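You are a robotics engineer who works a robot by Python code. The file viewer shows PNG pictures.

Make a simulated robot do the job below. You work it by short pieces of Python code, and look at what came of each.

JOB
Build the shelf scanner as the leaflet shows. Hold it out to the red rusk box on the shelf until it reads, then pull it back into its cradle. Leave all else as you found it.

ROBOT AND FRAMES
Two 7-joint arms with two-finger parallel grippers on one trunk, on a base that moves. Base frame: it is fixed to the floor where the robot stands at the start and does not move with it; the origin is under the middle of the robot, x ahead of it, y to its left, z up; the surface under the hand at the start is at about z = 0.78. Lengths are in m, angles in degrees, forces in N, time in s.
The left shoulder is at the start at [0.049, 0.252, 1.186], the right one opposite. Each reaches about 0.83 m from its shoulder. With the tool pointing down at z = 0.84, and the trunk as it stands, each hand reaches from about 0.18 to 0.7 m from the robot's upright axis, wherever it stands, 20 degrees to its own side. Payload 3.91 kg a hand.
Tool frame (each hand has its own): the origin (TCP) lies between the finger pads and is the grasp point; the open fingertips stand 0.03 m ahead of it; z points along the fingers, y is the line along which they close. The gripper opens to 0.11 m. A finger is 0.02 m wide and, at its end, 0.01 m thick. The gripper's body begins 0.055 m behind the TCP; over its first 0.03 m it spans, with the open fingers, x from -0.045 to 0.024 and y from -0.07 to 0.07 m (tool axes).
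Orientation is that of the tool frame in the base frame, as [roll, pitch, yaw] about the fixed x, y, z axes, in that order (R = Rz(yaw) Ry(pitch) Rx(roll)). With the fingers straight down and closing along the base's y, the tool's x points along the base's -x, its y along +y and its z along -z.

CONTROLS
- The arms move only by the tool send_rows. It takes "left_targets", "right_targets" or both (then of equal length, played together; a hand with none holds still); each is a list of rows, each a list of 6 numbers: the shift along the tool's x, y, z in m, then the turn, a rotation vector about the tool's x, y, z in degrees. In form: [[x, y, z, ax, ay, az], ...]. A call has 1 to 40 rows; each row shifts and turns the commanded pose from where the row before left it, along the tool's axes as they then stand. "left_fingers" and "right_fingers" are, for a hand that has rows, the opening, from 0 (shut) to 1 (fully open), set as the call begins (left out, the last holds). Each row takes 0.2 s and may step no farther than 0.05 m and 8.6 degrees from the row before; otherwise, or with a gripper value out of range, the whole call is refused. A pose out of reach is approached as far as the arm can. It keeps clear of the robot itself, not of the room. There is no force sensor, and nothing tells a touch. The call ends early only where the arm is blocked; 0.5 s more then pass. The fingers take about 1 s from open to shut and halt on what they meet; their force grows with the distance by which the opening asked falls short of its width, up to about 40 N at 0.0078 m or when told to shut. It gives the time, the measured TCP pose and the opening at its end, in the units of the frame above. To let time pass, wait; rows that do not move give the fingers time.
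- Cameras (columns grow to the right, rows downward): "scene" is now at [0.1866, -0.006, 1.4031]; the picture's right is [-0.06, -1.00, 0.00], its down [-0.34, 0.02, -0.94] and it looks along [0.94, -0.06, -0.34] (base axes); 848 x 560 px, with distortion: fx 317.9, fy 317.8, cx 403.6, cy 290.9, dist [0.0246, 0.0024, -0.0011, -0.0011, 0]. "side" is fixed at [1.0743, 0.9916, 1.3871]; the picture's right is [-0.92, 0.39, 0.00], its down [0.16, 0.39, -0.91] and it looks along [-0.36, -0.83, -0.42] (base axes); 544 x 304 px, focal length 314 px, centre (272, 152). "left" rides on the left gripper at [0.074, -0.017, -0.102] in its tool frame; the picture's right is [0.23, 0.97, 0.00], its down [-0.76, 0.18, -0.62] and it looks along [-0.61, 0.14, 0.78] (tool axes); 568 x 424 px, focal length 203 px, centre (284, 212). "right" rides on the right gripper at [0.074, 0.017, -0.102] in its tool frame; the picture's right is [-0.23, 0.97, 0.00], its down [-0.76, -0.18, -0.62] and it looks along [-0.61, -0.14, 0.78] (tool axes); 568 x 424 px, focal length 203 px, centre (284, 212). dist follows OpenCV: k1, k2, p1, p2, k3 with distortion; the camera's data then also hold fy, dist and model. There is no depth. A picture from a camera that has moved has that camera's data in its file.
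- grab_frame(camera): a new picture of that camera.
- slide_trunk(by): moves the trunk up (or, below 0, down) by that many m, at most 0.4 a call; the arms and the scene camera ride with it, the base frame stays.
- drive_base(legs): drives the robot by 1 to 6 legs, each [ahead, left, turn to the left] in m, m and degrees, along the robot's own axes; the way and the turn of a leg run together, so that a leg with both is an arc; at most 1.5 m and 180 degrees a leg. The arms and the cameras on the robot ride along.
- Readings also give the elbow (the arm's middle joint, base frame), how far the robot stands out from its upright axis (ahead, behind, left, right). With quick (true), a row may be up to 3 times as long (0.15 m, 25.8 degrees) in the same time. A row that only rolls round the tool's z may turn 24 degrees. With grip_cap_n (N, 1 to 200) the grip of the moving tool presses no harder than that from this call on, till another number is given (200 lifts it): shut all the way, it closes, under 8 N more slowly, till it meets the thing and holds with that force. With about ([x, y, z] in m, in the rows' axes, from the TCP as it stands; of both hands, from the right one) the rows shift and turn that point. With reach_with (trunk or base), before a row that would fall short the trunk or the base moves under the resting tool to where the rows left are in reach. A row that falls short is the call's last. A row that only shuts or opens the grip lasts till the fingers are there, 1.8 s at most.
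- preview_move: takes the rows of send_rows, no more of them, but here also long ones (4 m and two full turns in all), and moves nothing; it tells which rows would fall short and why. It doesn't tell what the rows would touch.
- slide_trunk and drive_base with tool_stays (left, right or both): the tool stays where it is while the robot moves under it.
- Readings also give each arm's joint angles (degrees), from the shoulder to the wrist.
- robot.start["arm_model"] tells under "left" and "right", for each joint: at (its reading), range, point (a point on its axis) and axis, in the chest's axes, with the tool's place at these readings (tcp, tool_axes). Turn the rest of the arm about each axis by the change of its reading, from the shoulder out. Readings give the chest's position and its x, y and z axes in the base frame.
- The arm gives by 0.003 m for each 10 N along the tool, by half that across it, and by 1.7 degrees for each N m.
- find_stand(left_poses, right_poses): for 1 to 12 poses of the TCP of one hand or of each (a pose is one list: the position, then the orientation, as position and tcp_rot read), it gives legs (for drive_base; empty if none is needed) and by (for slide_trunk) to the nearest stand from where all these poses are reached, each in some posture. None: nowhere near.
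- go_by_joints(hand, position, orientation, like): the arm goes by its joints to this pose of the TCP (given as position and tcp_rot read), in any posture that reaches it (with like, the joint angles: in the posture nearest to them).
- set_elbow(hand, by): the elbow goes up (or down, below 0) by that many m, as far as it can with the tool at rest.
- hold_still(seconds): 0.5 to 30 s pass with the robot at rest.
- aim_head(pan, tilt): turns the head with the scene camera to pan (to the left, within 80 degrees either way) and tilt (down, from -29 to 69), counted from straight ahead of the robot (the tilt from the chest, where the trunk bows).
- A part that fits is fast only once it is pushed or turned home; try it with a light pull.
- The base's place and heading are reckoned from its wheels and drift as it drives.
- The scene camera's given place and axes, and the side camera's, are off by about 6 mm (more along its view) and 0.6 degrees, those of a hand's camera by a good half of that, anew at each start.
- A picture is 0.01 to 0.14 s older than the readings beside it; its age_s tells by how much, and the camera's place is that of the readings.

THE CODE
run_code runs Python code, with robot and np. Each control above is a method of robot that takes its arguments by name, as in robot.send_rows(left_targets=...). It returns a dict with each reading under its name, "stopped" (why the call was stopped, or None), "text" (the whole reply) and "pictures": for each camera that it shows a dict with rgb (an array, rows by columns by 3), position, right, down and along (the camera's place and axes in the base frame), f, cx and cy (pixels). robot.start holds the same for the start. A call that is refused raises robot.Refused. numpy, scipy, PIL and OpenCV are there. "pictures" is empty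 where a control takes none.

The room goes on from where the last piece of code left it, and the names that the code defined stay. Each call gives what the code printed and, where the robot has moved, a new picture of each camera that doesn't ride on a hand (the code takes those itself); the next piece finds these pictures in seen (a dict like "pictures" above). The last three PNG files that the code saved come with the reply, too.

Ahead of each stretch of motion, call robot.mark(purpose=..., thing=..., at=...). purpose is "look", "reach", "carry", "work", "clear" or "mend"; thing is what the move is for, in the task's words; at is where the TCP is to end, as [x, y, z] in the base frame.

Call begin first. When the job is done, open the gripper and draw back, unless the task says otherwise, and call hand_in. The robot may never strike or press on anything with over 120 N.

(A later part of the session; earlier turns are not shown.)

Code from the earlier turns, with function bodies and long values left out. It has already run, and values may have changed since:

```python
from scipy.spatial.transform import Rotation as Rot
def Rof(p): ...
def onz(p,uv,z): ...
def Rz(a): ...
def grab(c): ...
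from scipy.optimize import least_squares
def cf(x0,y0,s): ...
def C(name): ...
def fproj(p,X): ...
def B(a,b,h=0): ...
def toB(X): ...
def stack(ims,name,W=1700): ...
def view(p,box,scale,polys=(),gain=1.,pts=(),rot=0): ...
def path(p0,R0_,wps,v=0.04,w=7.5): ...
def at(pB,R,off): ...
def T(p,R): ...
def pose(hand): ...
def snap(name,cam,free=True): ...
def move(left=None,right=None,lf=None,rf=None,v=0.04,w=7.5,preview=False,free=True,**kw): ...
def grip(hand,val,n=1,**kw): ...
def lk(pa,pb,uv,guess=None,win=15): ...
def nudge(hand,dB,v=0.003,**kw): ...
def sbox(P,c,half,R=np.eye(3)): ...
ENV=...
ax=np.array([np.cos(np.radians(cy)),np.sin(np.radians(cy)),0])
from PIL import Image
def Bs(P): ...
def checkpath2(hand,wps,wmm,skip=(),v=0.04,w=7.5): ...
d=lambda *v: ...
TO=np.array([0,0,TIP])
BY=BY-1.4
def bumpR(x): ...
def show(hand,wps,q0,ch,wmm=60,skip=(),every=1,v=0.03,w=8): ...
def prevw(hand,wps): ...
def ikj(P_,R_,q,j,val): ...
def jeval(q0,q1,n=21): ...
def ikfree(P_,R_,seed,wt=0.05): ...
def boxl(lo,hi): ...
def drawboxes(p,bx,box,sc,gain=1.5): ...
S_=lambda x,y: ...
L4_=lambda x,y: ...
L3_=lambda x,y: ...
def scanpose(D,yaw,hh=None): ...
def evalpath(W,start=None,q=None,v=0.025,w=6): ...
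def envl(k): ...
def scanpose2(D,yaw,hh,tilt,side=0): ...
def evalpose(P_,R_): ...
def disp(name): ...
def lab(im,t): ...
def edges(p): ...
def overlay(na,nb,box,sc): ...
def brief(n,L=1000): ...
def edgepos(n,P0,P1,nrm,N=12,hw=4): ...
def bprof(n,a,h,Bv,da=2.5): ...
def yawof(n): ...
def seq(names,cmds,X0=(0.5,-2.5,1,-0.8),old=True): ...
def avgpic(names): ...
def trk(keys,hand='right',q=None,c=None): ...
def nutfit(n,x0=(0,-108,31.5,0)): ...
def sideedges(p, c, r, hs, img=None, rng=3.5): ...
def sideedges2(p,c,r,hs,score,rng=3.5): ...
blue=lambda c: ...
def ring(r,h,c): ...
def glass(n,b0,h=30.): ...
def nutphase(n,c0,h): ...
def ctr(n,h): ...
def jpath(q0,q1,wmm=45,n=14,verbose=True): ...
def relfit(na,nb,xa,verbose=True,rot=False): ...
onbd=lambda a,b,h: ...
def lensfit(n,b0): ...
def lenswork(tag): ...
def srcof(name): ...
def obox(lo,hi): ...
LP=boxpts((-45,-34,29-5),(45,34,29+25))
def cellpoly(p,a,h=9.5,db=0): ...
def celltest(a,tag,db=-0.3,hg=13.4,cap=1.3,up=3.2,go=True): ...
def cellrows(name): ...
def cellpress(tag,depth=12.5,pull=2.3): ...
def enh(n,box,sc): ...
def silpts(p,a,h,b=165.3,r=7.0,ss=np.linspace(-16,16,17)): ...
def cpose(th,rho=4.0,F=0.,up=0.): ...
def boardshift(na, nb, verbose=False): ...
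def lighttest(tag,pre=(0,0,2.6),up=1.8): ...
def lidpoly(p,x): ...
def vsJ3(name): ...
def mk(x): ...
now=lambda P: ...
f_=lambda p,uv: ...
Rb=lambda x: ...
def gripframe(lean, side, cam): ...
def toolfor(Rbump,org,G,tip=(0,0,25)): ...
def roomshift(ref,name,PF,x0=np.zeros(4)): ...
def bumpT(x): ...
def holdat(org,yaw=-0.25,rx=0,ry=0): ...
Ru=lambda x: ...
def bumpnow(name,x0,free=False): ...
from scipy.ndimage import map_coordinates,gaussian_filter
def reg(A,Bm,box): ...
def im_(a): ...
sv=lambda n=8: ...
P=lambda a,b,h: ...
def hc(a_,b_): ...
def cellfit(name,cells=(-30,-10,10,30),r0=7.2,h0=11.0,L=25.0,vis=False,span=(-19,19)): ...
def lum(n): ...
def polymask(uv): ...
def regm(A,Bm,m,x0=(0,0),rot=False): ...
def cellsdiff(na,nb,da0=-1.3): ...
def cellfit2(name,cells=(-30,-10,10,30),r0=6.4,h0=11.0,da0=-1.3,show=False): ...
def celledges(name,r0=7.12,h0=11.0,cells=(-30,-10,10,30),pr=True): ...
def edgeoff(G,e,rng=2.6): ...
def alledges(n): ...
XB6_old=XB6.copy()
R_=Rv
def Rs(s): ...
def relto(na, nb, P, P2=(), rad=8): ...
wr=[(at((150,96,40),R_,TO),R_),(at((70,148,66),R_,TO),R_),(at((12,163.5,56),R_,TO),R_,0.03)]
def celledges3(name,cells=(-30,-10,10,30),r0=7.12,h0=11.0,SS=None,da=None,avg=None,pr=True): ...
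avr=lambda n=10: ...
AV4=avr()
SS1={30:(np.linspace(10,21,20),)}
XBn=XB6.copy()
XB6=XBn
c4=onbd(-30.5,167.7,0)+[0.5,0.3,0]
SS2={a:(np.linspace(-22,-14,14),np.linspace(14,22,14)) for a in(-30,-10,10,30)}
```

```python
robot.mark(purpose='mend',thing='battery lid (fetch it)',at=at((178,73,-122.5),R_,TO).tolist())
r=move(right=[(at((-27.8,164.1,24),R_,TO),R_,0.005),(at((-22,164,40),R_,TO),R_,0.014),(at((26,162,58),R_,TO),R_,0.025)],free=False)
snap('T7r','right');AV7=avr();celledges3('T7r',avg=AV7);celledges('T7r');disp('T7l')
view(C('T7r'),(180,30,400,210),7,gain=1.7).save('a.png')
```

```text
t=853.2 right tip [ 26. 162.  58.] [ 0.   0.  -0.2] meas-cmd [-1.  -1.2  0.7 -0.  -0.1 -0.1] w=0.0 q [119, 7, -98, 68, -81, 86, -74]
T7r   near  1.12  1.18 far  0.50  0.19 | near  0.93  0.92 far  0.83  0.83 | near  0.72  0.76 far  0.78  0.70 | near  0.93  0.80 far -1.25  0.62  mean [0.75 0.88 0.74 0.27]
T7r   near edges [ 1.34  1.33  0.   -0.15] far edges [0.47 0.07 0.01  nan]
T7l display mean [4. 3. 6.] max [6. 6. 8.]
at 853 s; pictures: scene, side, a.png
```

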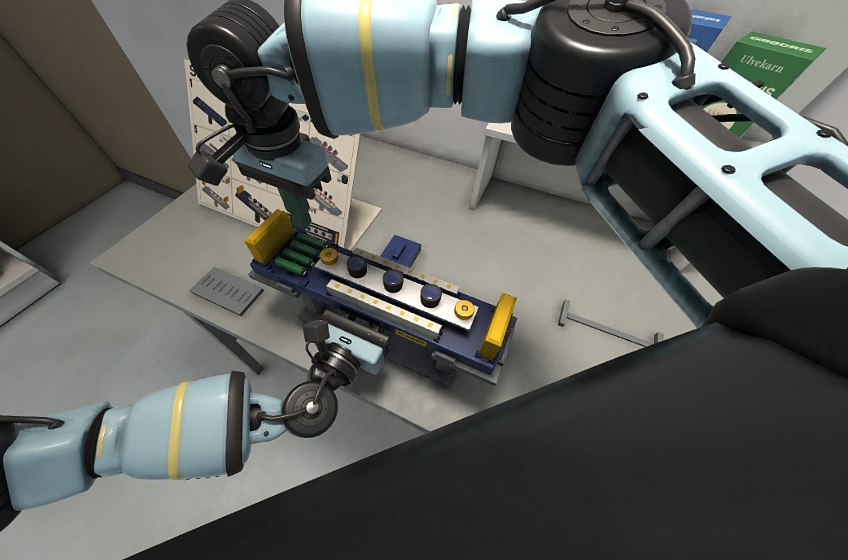

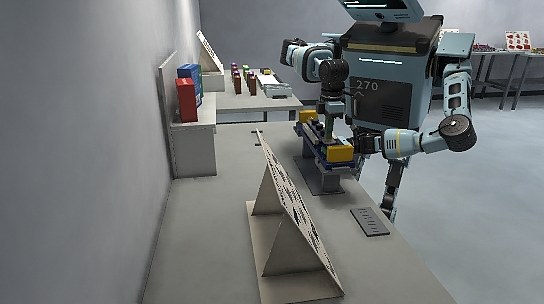

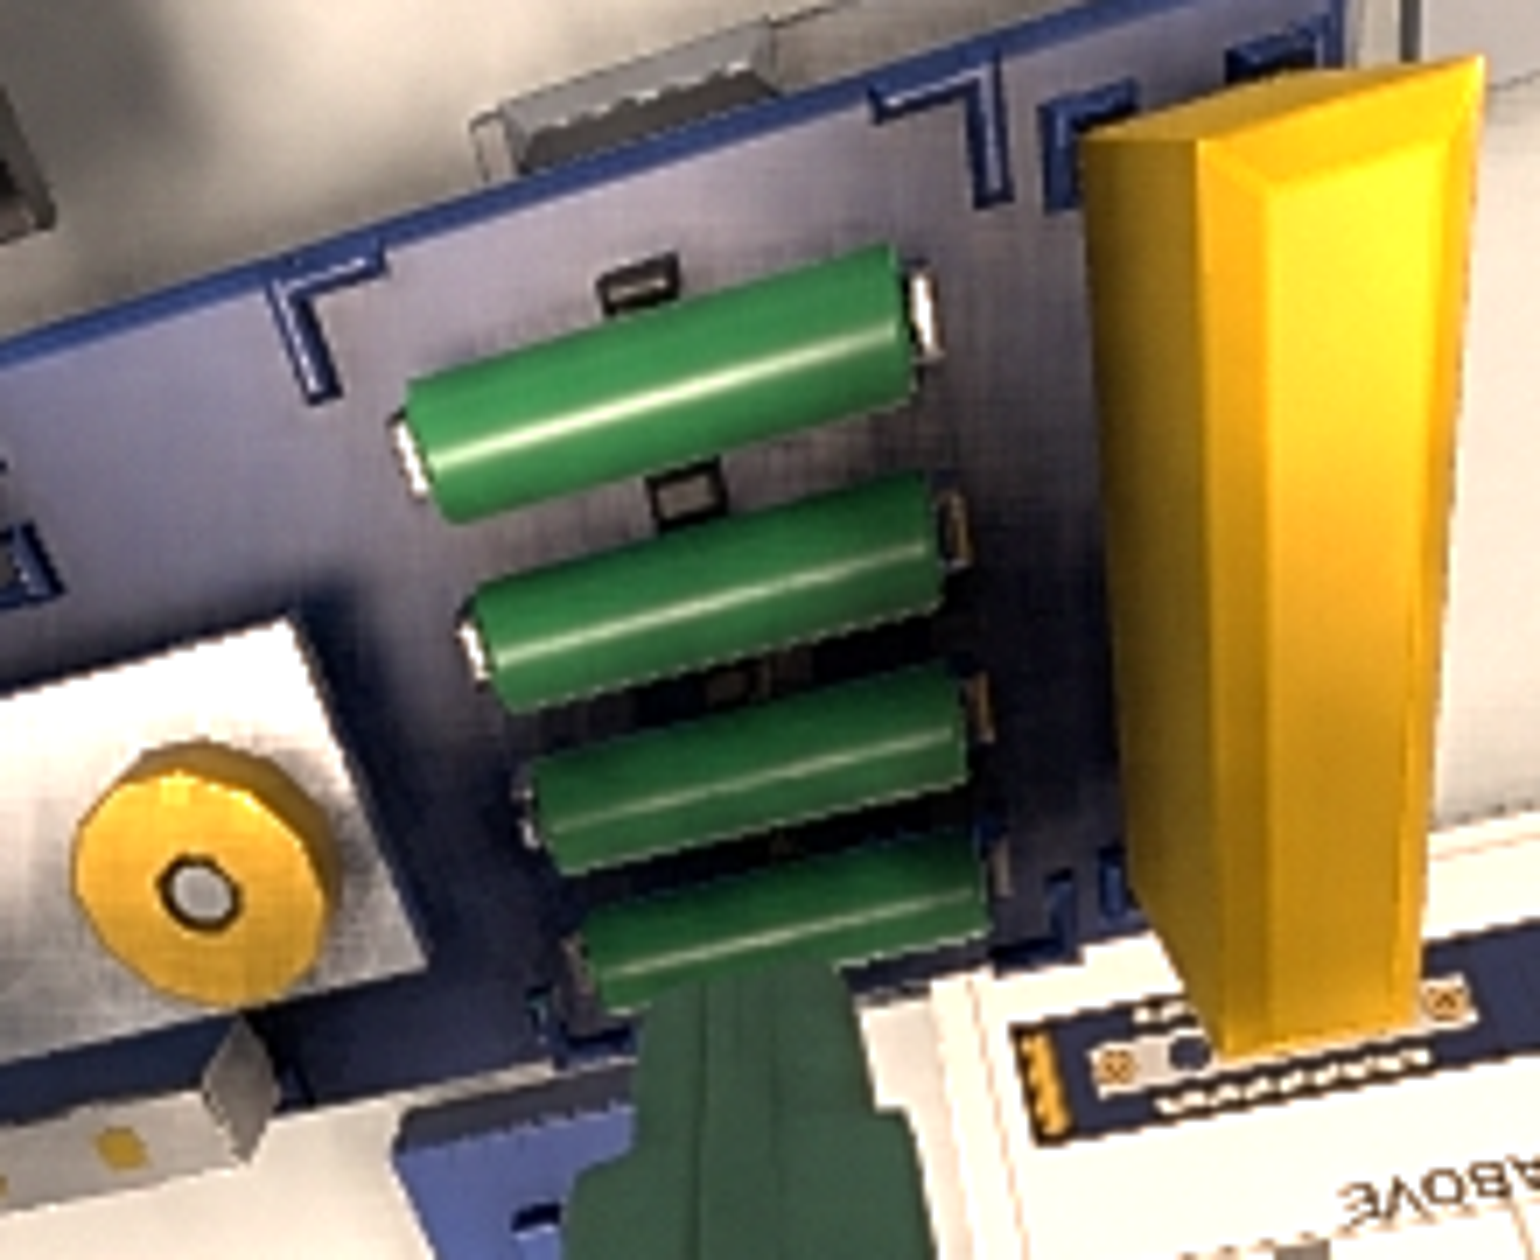

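```python
import matplotlib;matplotlib.use('Agg');import matplotlib.pyplot as plt
def profs(name,im,cells=(-30,-10,10,30),r0=7.12,h0=11.0,S_=np.r_[np.linspace(-21,-7,20),np.linspace(7,21,20)]):
    p=C(name);cam=toB(p['position']);w=np.arange(-4,5,0.05);O={}
    def sil(a,s,side):
        c=np.array(onbd(a,167.7+s,h0));v=cam-c;v[1]=0;D=np.linalg.norm(v);v/=D;n=np.array([v[2],0,-v[0]])
        ca=r0/D;return c+r0*(ca*v+side*np.sqrt(1-ca*ca)*n)
    for a in cells:
        for side in(-1,1):
            U=np.array(fproj(p,Bs(np.array([sil(a+x,s,side) for x in w for s in S_]))))
            O[a,side]=np.stack([map_coordinates(im[...,c],[U[:,1]-.5,U[:,0]-.5],order=1).reshape(len(w),-1).mean(1) for c in range(3)],1)
    return w,O
fig,ax=plt.subplots(4,4,figsize=(17,13))
for j,(n,im) in enumerate((('T4r',AV4),('T7r',AV7))):
    w,O=profs(n,im)
    for i,a in enumerate((-30,-10,10,30)):
        for k,sd in enumerate((-1,1)):
            x=ax[2*j+k,i]
            for c,col in enumerate('rgb'): x.plot(w,O[a,sd][:,c],col)
            x.set_title('%s %d %s'%(n,a,'near' if sd<0 else 'far'));x.grid();x.set_xticks(np.arange(-4,5,1));x.set_ylim(0,110)
plt.tight_layout();plt.savefig('a.png',dpi=100)
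```

```text
Traceback (most recent call last):
  File "code498", line 1, in <module>
    import matplotlib;matplotlib.use('Agg');import matplotlib.pyplot as plt
    ^^^^^^^^^^^^^^^^^
ModuleNotFoundError: No module named 'matplotlib'
at 853 s; pictures: none, as the robot has not moved
```

```python
from PIL import ImageDraw
def profs(name,im,cells=(-30,-10,10,30),r0=7.12,h0=11.0,S_=np.r_[np.linspace(-21,-7,20),np.linspace(7,21,20)]):
    p=C(name);cam=toB(p['position']);w=np.arange(-4,5,0.05);O={}
    def sil(a,s,side):
        c=np.array(onbd(a,167.7+s,h0));v=cam-c;v[1]=0;D=np.linalg.norm(v);v/=D;n=np.array([v[2],0,-v[0]])
        ca=r0/D;return c+r0*(ca*v+side*np.sqrt(1-ca*ca)*n)
    for a in cells:
        for side in(-1,1):
            U=np.array(fproj(p,Bs(np.array([sil(a+x,s,side) for x in w for s in S_]))))
            O[a,side]=np.stack([map_coordinates(im[...,c],[U[:,1]-.5,U[:,0]-.5],order=1).reshape(len(w),-1).mean(1) for c in range(3)],1)
    return w,O
I=Image.new('RGB',(1720,1320),'white');D_=ImageDraw.Draw(I)
for j,(n,im) in enumerate((('T4r',AV4),('T7r',AV7))):
    w,O=profs(n,im)
    for i,a in enumerate((-30,-10,10,30)):
        for k,sd in enumerate((-1,1)):
            x0,y0=i*430+10,(2*j+k)*330+320
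            for t in range(-4,6): D_.line([(x0+(t+4)*45,y0),(x0+(t+4)*45,y0-300)],fill=(0,0,0) if t==0 else(210,210,210))
            for c,col in enumerate(('red','green','blue')): D_.line([(x0+(t+4)*45,y0-min(v,110)*2.7) for t,v in zip(w,O[a,sd][:,c])],fill=col,width=2)
            D_.text((x0+5,y0-312),'%s %d %s'%(n,a,'near' if sd<0 else 'far'),fill='black')
    g=lambda V:V[:,1]-0.5*(V[:,0]+V[:,2])
    out=[]
    for a in(-30,-10,10,30):
        e=[]
        for sd in(-1,1):
            v=g(O[a,sd]);v=v if sd<0 else v[::-1];ww=w if sd<0 else w[::-1];i=np.argmax(np.gradient(gaussian_filter(v,10))[40:-40])+40
            lo,hi=v[i-36],v[i+36];e.append(float(np.interp((lo+hi)/2,np.maximum.accumulate(v[i-36:i+37]),ww[i-36:i+37])))
        out.append(np.round(e+[np.mean(e)],2).tolist())
    print(n,out)
I.save('a.png')
```

```text
T4r [[0.72, -0.44, 0.14], [1.0, -0.22, 0.39], [1.14, -0.39, 0.38], [0.58, -0.61, -0.01]]
T7r [[1.34, 0.22, 0.78], [1.39, 0.16, 0.77], [1.43, 0.21, 0.82], [1.7, -0.36, 0.67]]
at 853 s; pictures: a.png
```

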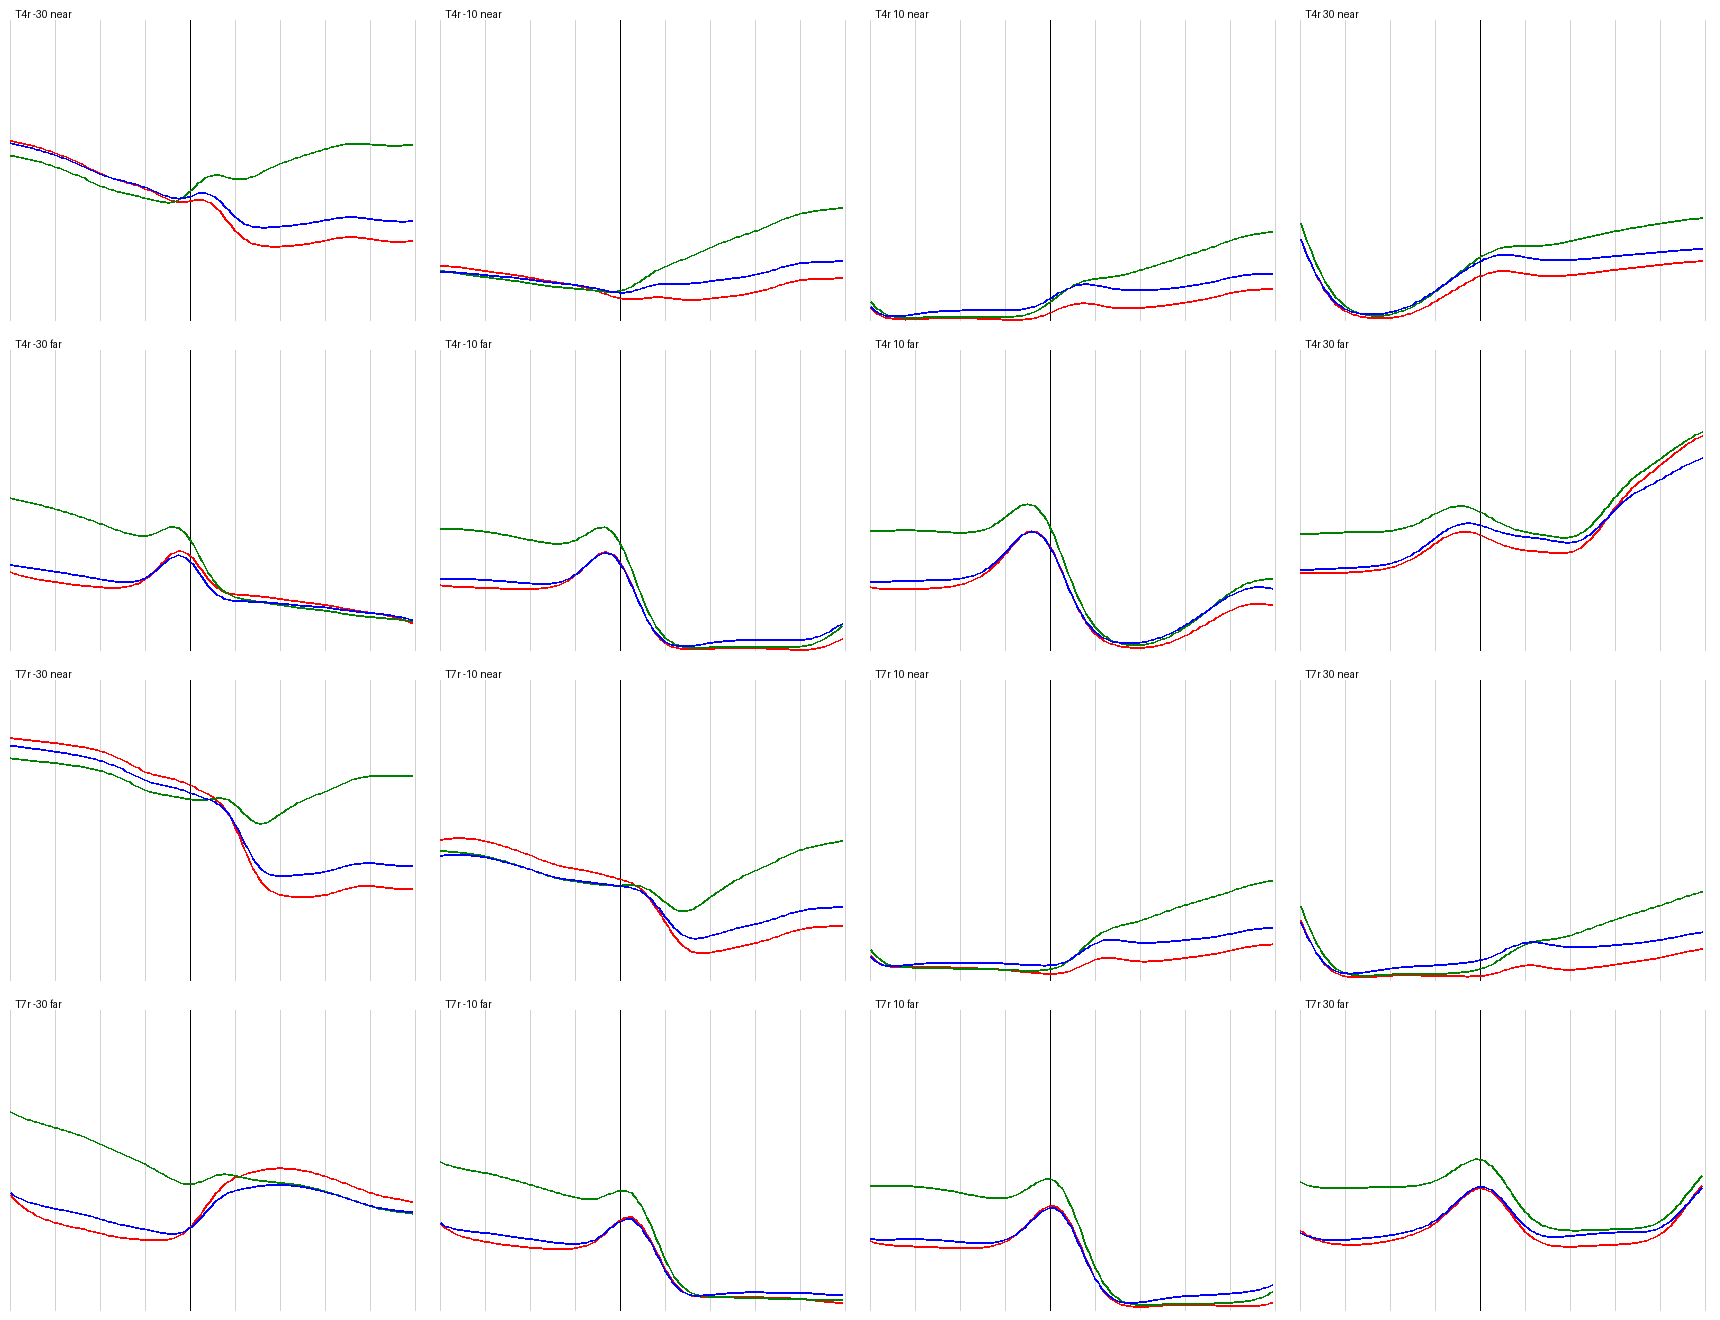

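```python
wr=[(at((80,145,64),R_,TO),R_),(at((150,96,40),R_,TO),R_),(at((178,73,-30),R_,TO),R_),(at((178,73,-104),R_,TO),R_,0.03)]
r=move(right=wr,rf=0.24)
snap('T8r','right')
def lidloc(name,x0,ref='T2r'):
    # the lid's place from its corners and rib, against the picture in which it was still held on the table
    pa,pb=C(ref),C(name);f=cf(150,50,3);FE=[((207,233),21),((541,147),21),((527,126),0),((229,203),0),((570,503),21),((367,337),33),((432,322),33)]
    tp,tR=pa['tcp'];z0=toB(tp+tR@TO)[2]-24.2
    UA=np.array([f(*u) for u,h in FE]);XA=np.array([onz(pa,u,B(0,0,z0+h)[2]) for u,(_,h) in zip(UA,FE)]);c=tp+tR@TO
    ub,st=lk(pa,pb,UA,fproj(pb,XA),win=11)
    mk=lambda y:(XA-c)@Rz(y[3]).T+c+d(*y[:3])
    s=least_squares(lambda y:np.r_[((np.array(fproj(pb,mk(y)))-ub)[st]/0.2).ravel(),np.array(y)/[4,4,1,2]],np.zeros(4),loss='soft_l1')
    print(name,'grip point',np.round(toB(c)+s.x[:3],2),'yaw %.2f'%s.x[3],'med %.2f'%(np.median(np.abs(s.fun[:-4]))*.2),st.sum(),'hand',np.round(toB(pb['tcp'][0]+pb['tcp'][1]@TO),2));return toB(c)+s.x[:3],s.x[3]
lidloc('T3r',None);g_,yw=lidloc('T8r',None)
view(C('T8r'),(190,70,380,250),5,gain=1.5).save('a.png')
```

```text
t=856.2 right tip [ 177.9   73.1 -104. ] [ 0.   0.  -0.2] meas-cmd [-0.4  1.   0.3 -0.   0.  -0.2] w=25.8 q [104, 23, -103, 64, -89, 72, -93]
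T3r grip point [ 178.08   72.44 -124.99] yaw 0.21 med 0.13 7 hand [ 177.87   72.05 -125.31]
T8r grip point [ 178.69   72.19 -123.47] yaw 0.16 med 0.25 7 hand [ 177.86   73.32 -103.9 ]
at 856 s; pictures: scene, side, a.png
```

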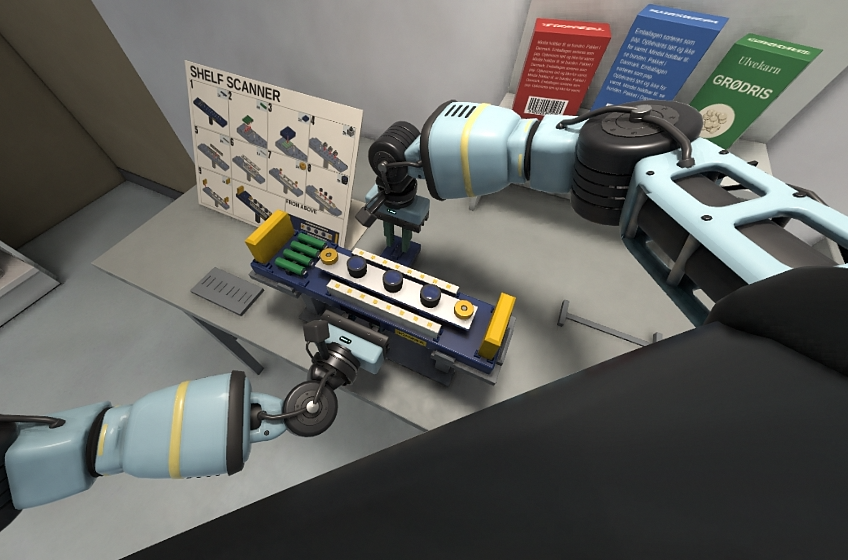

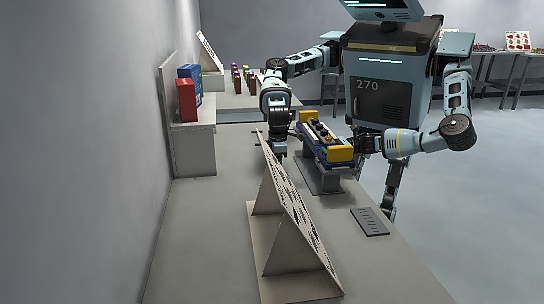

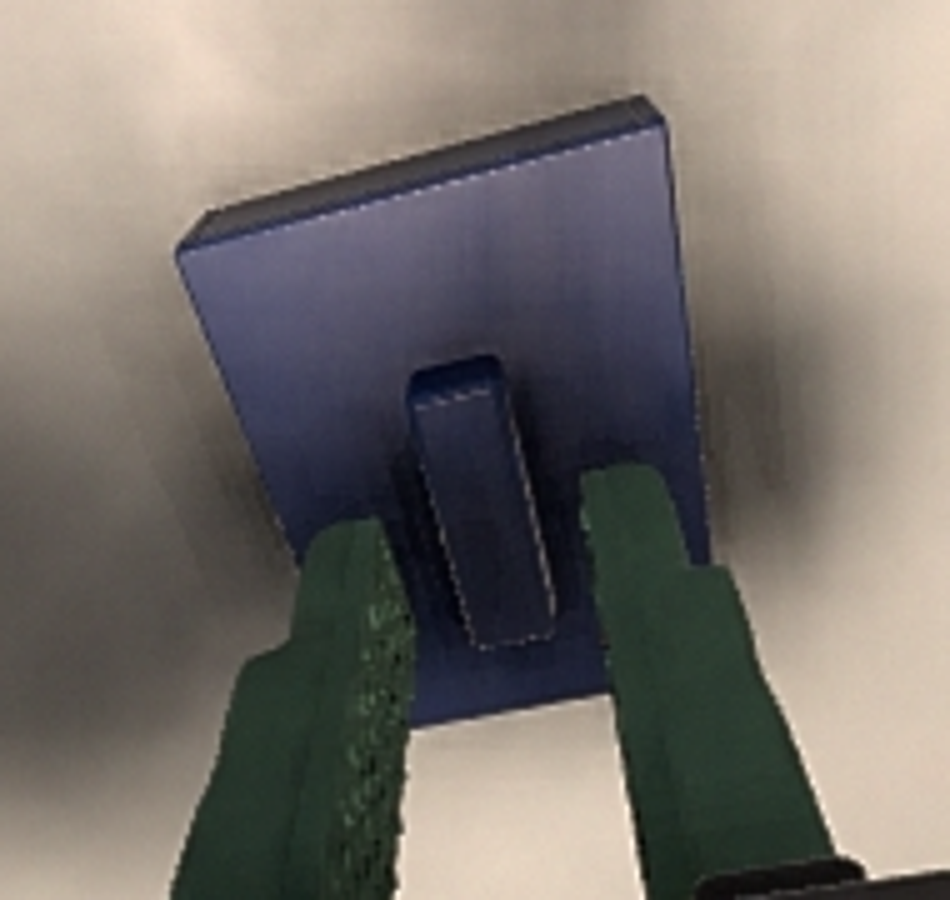

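```python
r=move(right=[(at((178.5,72.2,-123.0),R_,TO),R_,0.008)])
grip('right',0.0);snap('T9r','right',False)
robot.mark(purpose='mend',thing='battery lid (put it back)',at=at((1.6,163.6,25.6),R_,TO).tolist())
wr=[(at((178.3,72.2,-100),R_,TO),R_,0.015),(at((178,73,-30),R_,TO),R_),(at((150,96,48),R_,TO),R_),(at((78,148,76),R_,TO),R_),(at((12,162,72),R_,TO),R_,0.03),(at((1.8,163.4,63),R_,TO),R_,0.01),(at((1.8,163.4,48),R_,TO),R_,0.008)]
print([ (int(min(sbox(toB(P_+LP@Q.T/1000),*e).min() for k,e in ENV.items() if k not in('rib','guides','board')))) for P_,Q in path(*pose('right'),wr)])
r=move(right=wr)
snap('T10r','right')
def inhand(name,ref='T1r'):
    pa,pb=C(ref),C(name);f=cf(150,30,2.8);FE=[((193,268),21),((505,192),21),((533,525),21),((343,372),33),((402,358),33),((383,512),33)]
    tp,tR=pa['tcp'];z0=toB(tp+tR@TO)[2]-24.2
    UA=np.array([f(*u) for u,h in FE]);XA=np.array([onz(pa,u,B(0,0,z0+h)[2]) for u,(_,h) in zip(UA,FE)]);c=tp+tR@TO
    ub,st=lk(pa,pb,UA,UA,win=9);mk=lambda y:(XA-c)@Rz(y[3]).T+c+d(*y[:3])
    s=least_squares(lambda y:np.r_[((np.array(fproj(pa,mk(y)))-ub)[st]/0.25).ravel(),np.array(y)/[2,0.2,1,0.2]],np.zeros(4),loss='soft_l1')
    print(name,'lid in hand, against when seated',np.round(s.x,2),np.round(ub-UA,2).tolist());return s.x
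def vsT1(name):
    pa,pb=C('T1r'),C(name);f=cf(150,30,2.8)
    FE=[((160,497),38.5),((607,234),49),((733,203),49),((530,170),3),((650,148),3),((660,103),1.5),((505,150),6),((195,235),6),((203,382),22.5),((258,506),22.5),((638,259),51.5),((58,290),6),((88,340),6)]
    UF=np.array([f(*uv) for uv,h in FE]);XF=np.array([onz(pa,u,B(0,0,h)[2]) for u,(uv,h) in zip(UF,FE)])
    ub,st=lk(pa,pb,UF,fproj(pb,XF),win=15);c0=B(1,163.7,2)
    mk=lambda x:(XF-c0)@Rot.from_rotvec(x[3:],degrees=True).as_matrix().T+c0+Rz(BY)@x[:3]/1000
    s=least_squares(lambda x:np.r_[((np.array(fproj(pb,mk(x)))-ub)[st]/0.2).ravel(),x[3:]/[.3,.3,1]],np.zeros(6),loss='soft_l1')
    Ma,Mb=T(np.array(pa['position']),Rof(pa)),T(np.array(pb['position']),Rof(pb))
    now=(Mb@np.linalg.inv(Ma)@np.r_[c0,1])[:3];off=Rz(-BY)@(now-c0)*1000-s.x[:3]
    dR=Rot.from_matrix(Rot.from_rotvec(s.x[3:],degrees=True).as_matrix().T@(Mb@np.linalg.inv(Ma))[:3,:3]).as_rotvec(degrees=True)
    print(name,'hand off its seated place',np.round(off,2),'turn',np.round(dR,2),'n',st.sum(),'med %.2f'%(np.median(np.abs(s.fun[:-3]))*.2));return off
ih=inhand('T10r');off=vsT1('T10r')
for n in('T2r','T9r'): print(n,reg(C('T2r')['rgb'],C(n)['rgb'],(268,148,298,175)),reg(C('T2r')['rgb'],C(n)['rgb'],(212,112,240,140)))
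stack([view(C(n),(150,30,450,250),2.8,gain=1.7) for n in('T1r','T10r')],'a.png',1720)
```

```text
t=857.2 right tip [ 178.4   72.1 -123. ] [-0.   0.  -0.2] meas-cmd [-0.9 -0.6  0.1 -0.1  0.  -0.1] w=25.8 q [102, 22, -104, 62, -90, 71, -93]
t=858.0 right grip w=12.7 meas-cmd [-1.  -0.7  0.4 -0.1  0.  -0.1] None
[64, 68, 81, 79, 72, 62, 56, 36, 22, 21, 12, 11, 11, 9, 9, 8, 0]
t=861.9 right tip [  1.8 163.4  48.1] [-0.   0.  -0.2] meas-cmd [-0.3 -0.1  1.8 -0.1  0.  -0.2] w=12.7 q [118, 6, -97, 70, -82, 86, -70]
T10r lid in hand, against when seated [ 0.27  0.18 -1.17 -0.68] [[12.72, -3.13], [1.34, 1.43], [57.79, -18.02], [0.1, -0.49], [0.06, -0.75], [-0.07, -0.26]]
T10r hand off its seated place [ 0.03 -0.21 23.65] turn [-0.07 -0.31 -0.17] n 13 med 0.20
T2r (array([0., 0., 1.]), 0.0) (array([0., 0., 1.]), 0.0)
T9r (array([ 0.27, -0.32,  1.02]), 2.4) (array([1.23, 0.36, 1.05]), 2.7)
at 862 s; pictures: scene, side, a.png
```

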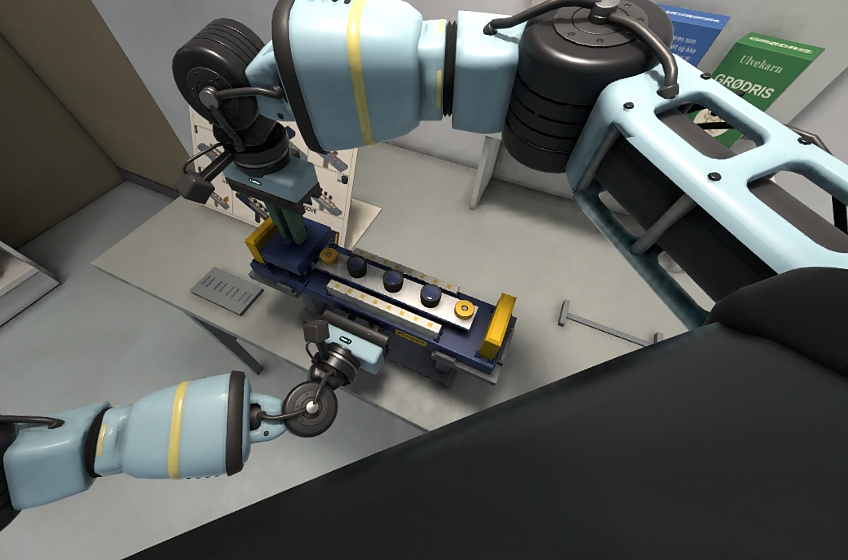

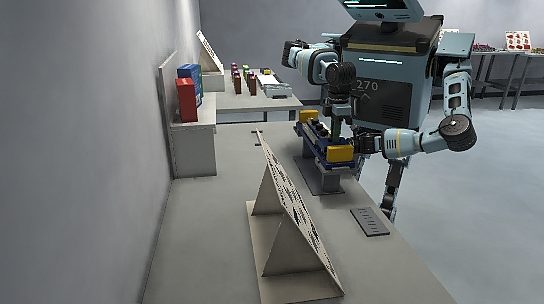

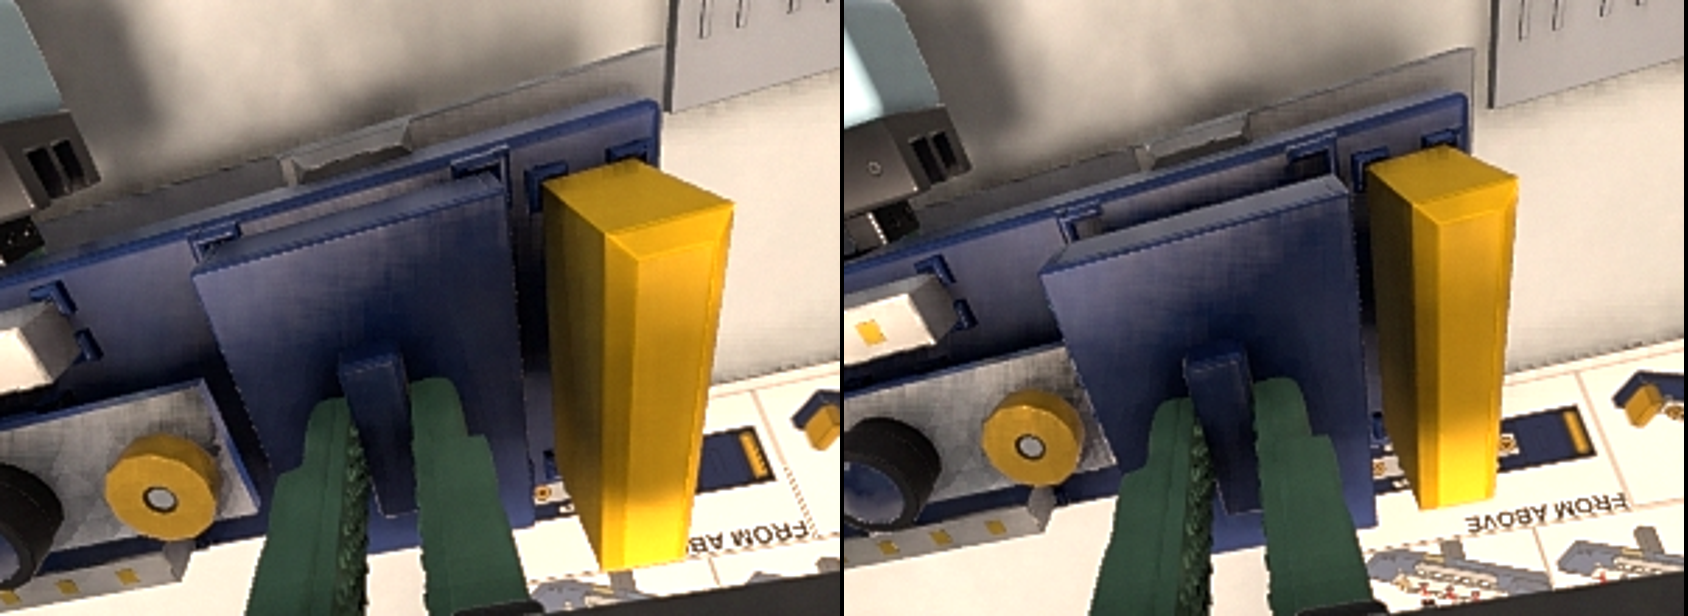

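```python
r=nudge('right',(-0.2,0.1,-15.0),0.005)
snap('T11r','right');off=vsT1('T11r')
BXL=[('rib near',(268,148,298,172)),('rib far',(284,204,300,217)),('corner',(216,116,236,134)),('edge',(250,100,300,122)),('side',(330,130,342,170))]
print([(nm,reg(C('T1r')['rgb'],C('T11r')['rgb'],bx)[0][:2].tolist()) for nm,bx in BXL])
stack([view(C(n),(200,60,380,230),4.7,gain=1.8) for n in('T1r','T11r')],'a.png',1720)
```

```text
t=863.0 right tip [  1.7 163.4  33.2] [-0.   0.  -0.2] meas-cmd [ 1.  -0.8  0.4 -0.1 -0.  -0.1] w=12.7 q [118, 6, -99, 70, -82, 84, -70]
T11r hand off its seated place [ 0.02 -0.66  8.04] turn [-0.1   0.03 -0.03] n 13 med 0.10
[('rib near', [0.06, -0.28]), ('rib far', [-0.04, -0.44]), ('corner', [1.59, -0.33]), ('edge', [-2.41, 0.76]), ('side', [-0.86, -5.84])]
at 863 s; pictures: scene, side, a.png
```

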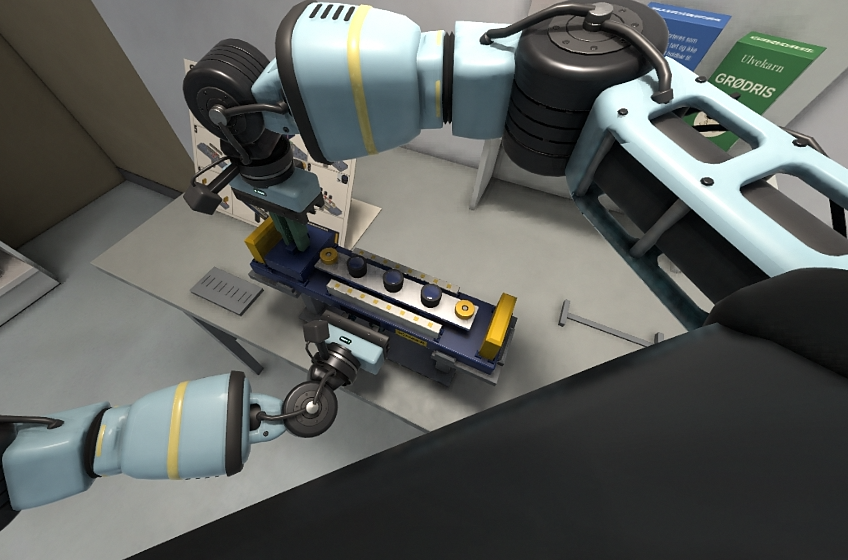

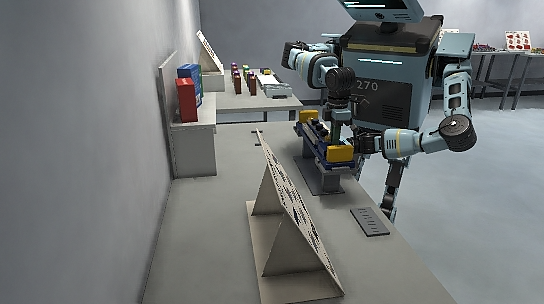

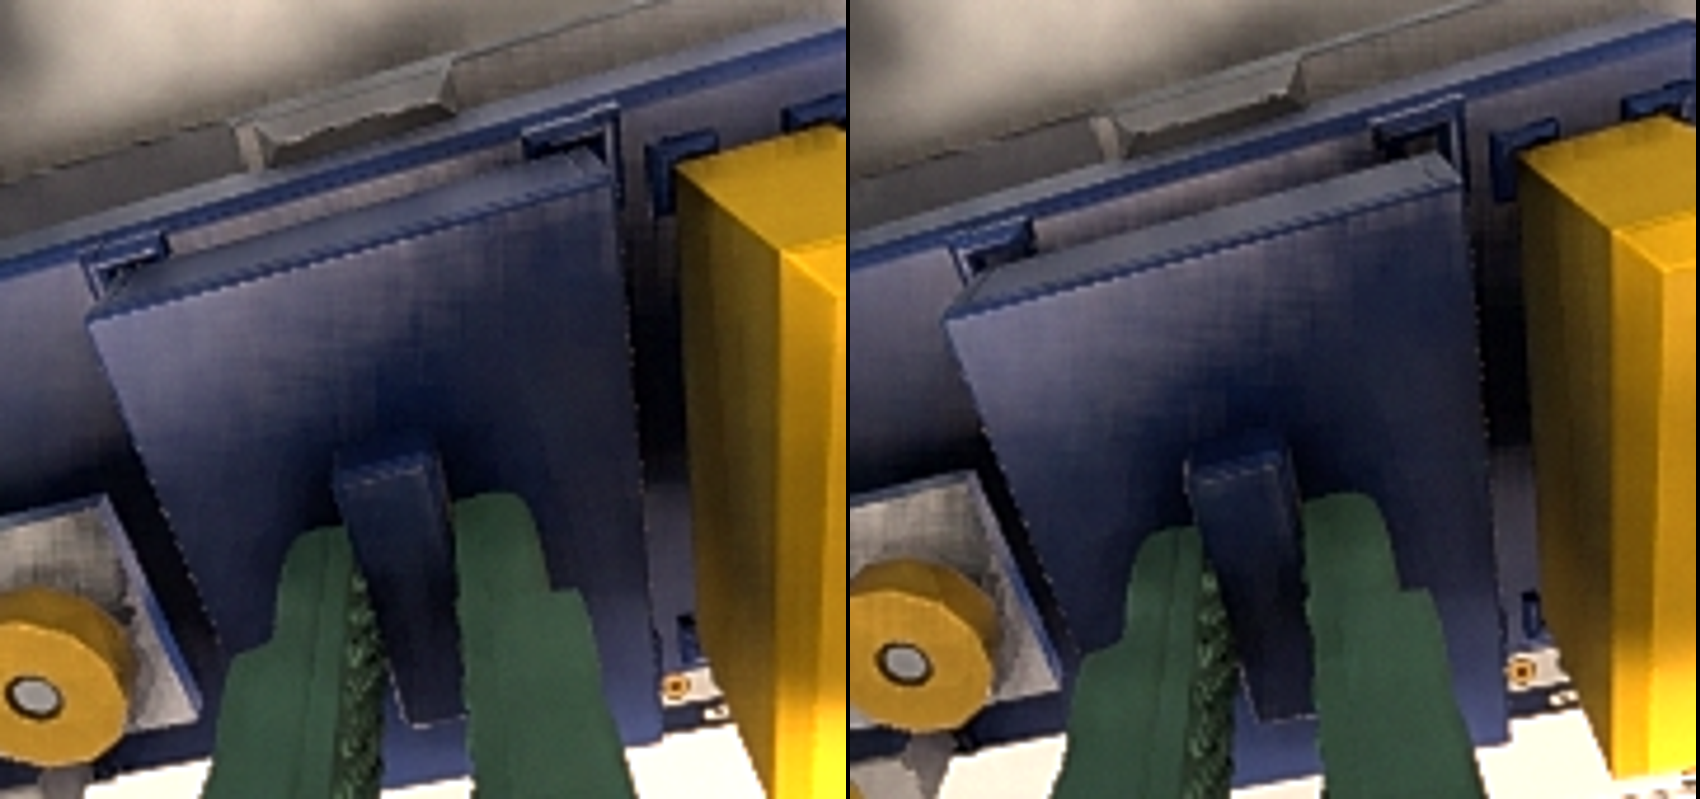

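```python
p0,_=pose('right')
r=move(right=[(p0+d(-0.2,0.4,-1.5),R_,0.002),(p0+d(-0.2,0.4,-8),R_,0.0025),(p0+d(-0.2,0.4,-14.5),R_,0.0035)],free=False)
snap('T12r','right',False);off=vsT1('T12r')
r=nudge('right',(0,0,5.6),0.004,free=False)
snap('T13r','right',False);vsT1('T13r')
BXG=[('guide L',(216,106,238,120)),('guide R',(310,80,334,92)),('nut',(200,178,230,215)),('bumper',(360,100,385,130))]
print([(nm,reg(C('T12r')['rgb'],C('T13r')['rgb'],bx)[0][:2].tolist()) for nm,bx in BXG])
stack([view(C(n),(200,60,380,230),4.7,gain=1.8) for n in('T1r','T13r')],'a.png',1720);disp('T13l')
```

```text
t=864.3 right tip [  1.5 163.8  18.7] [ 0.   0.  -0.2] meas-cmd [-0.8 -0.3  7.3 -0.1  0.2 -0.1] w=12.7 q [117, 5, -100, 70, -82, 83, -70]
T12r hand off its seated place [-0.79 -0.03  1.56] turn [-0.02  0.47  0.02] n 13 med 0.08
t=864.9 right tip [  1.5 163.8  24.3] [ 0.   0.  -0.2] meas-cmd [-0.8 -0.3  1.7 -0.1  0.2 -0.1] w=12.7 q [117, 6, -100, 70, -82, 83, -70]
T13r hand off its seated place [-0.79 -0.04  1.57] turn [-0.06  0.45  0.01] n 13 med 0.09
[('guide L', [0.05, 0.0]), ('guide R', [0.0, 0.01]), ('nut', [0.0, 0.0]), ('bumper', [-0.04, 0.05])]
T13l display mean [124. 124. 126.] max [226. 219. 215.]
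at 865 s; pictures: scene, side, a.png
```

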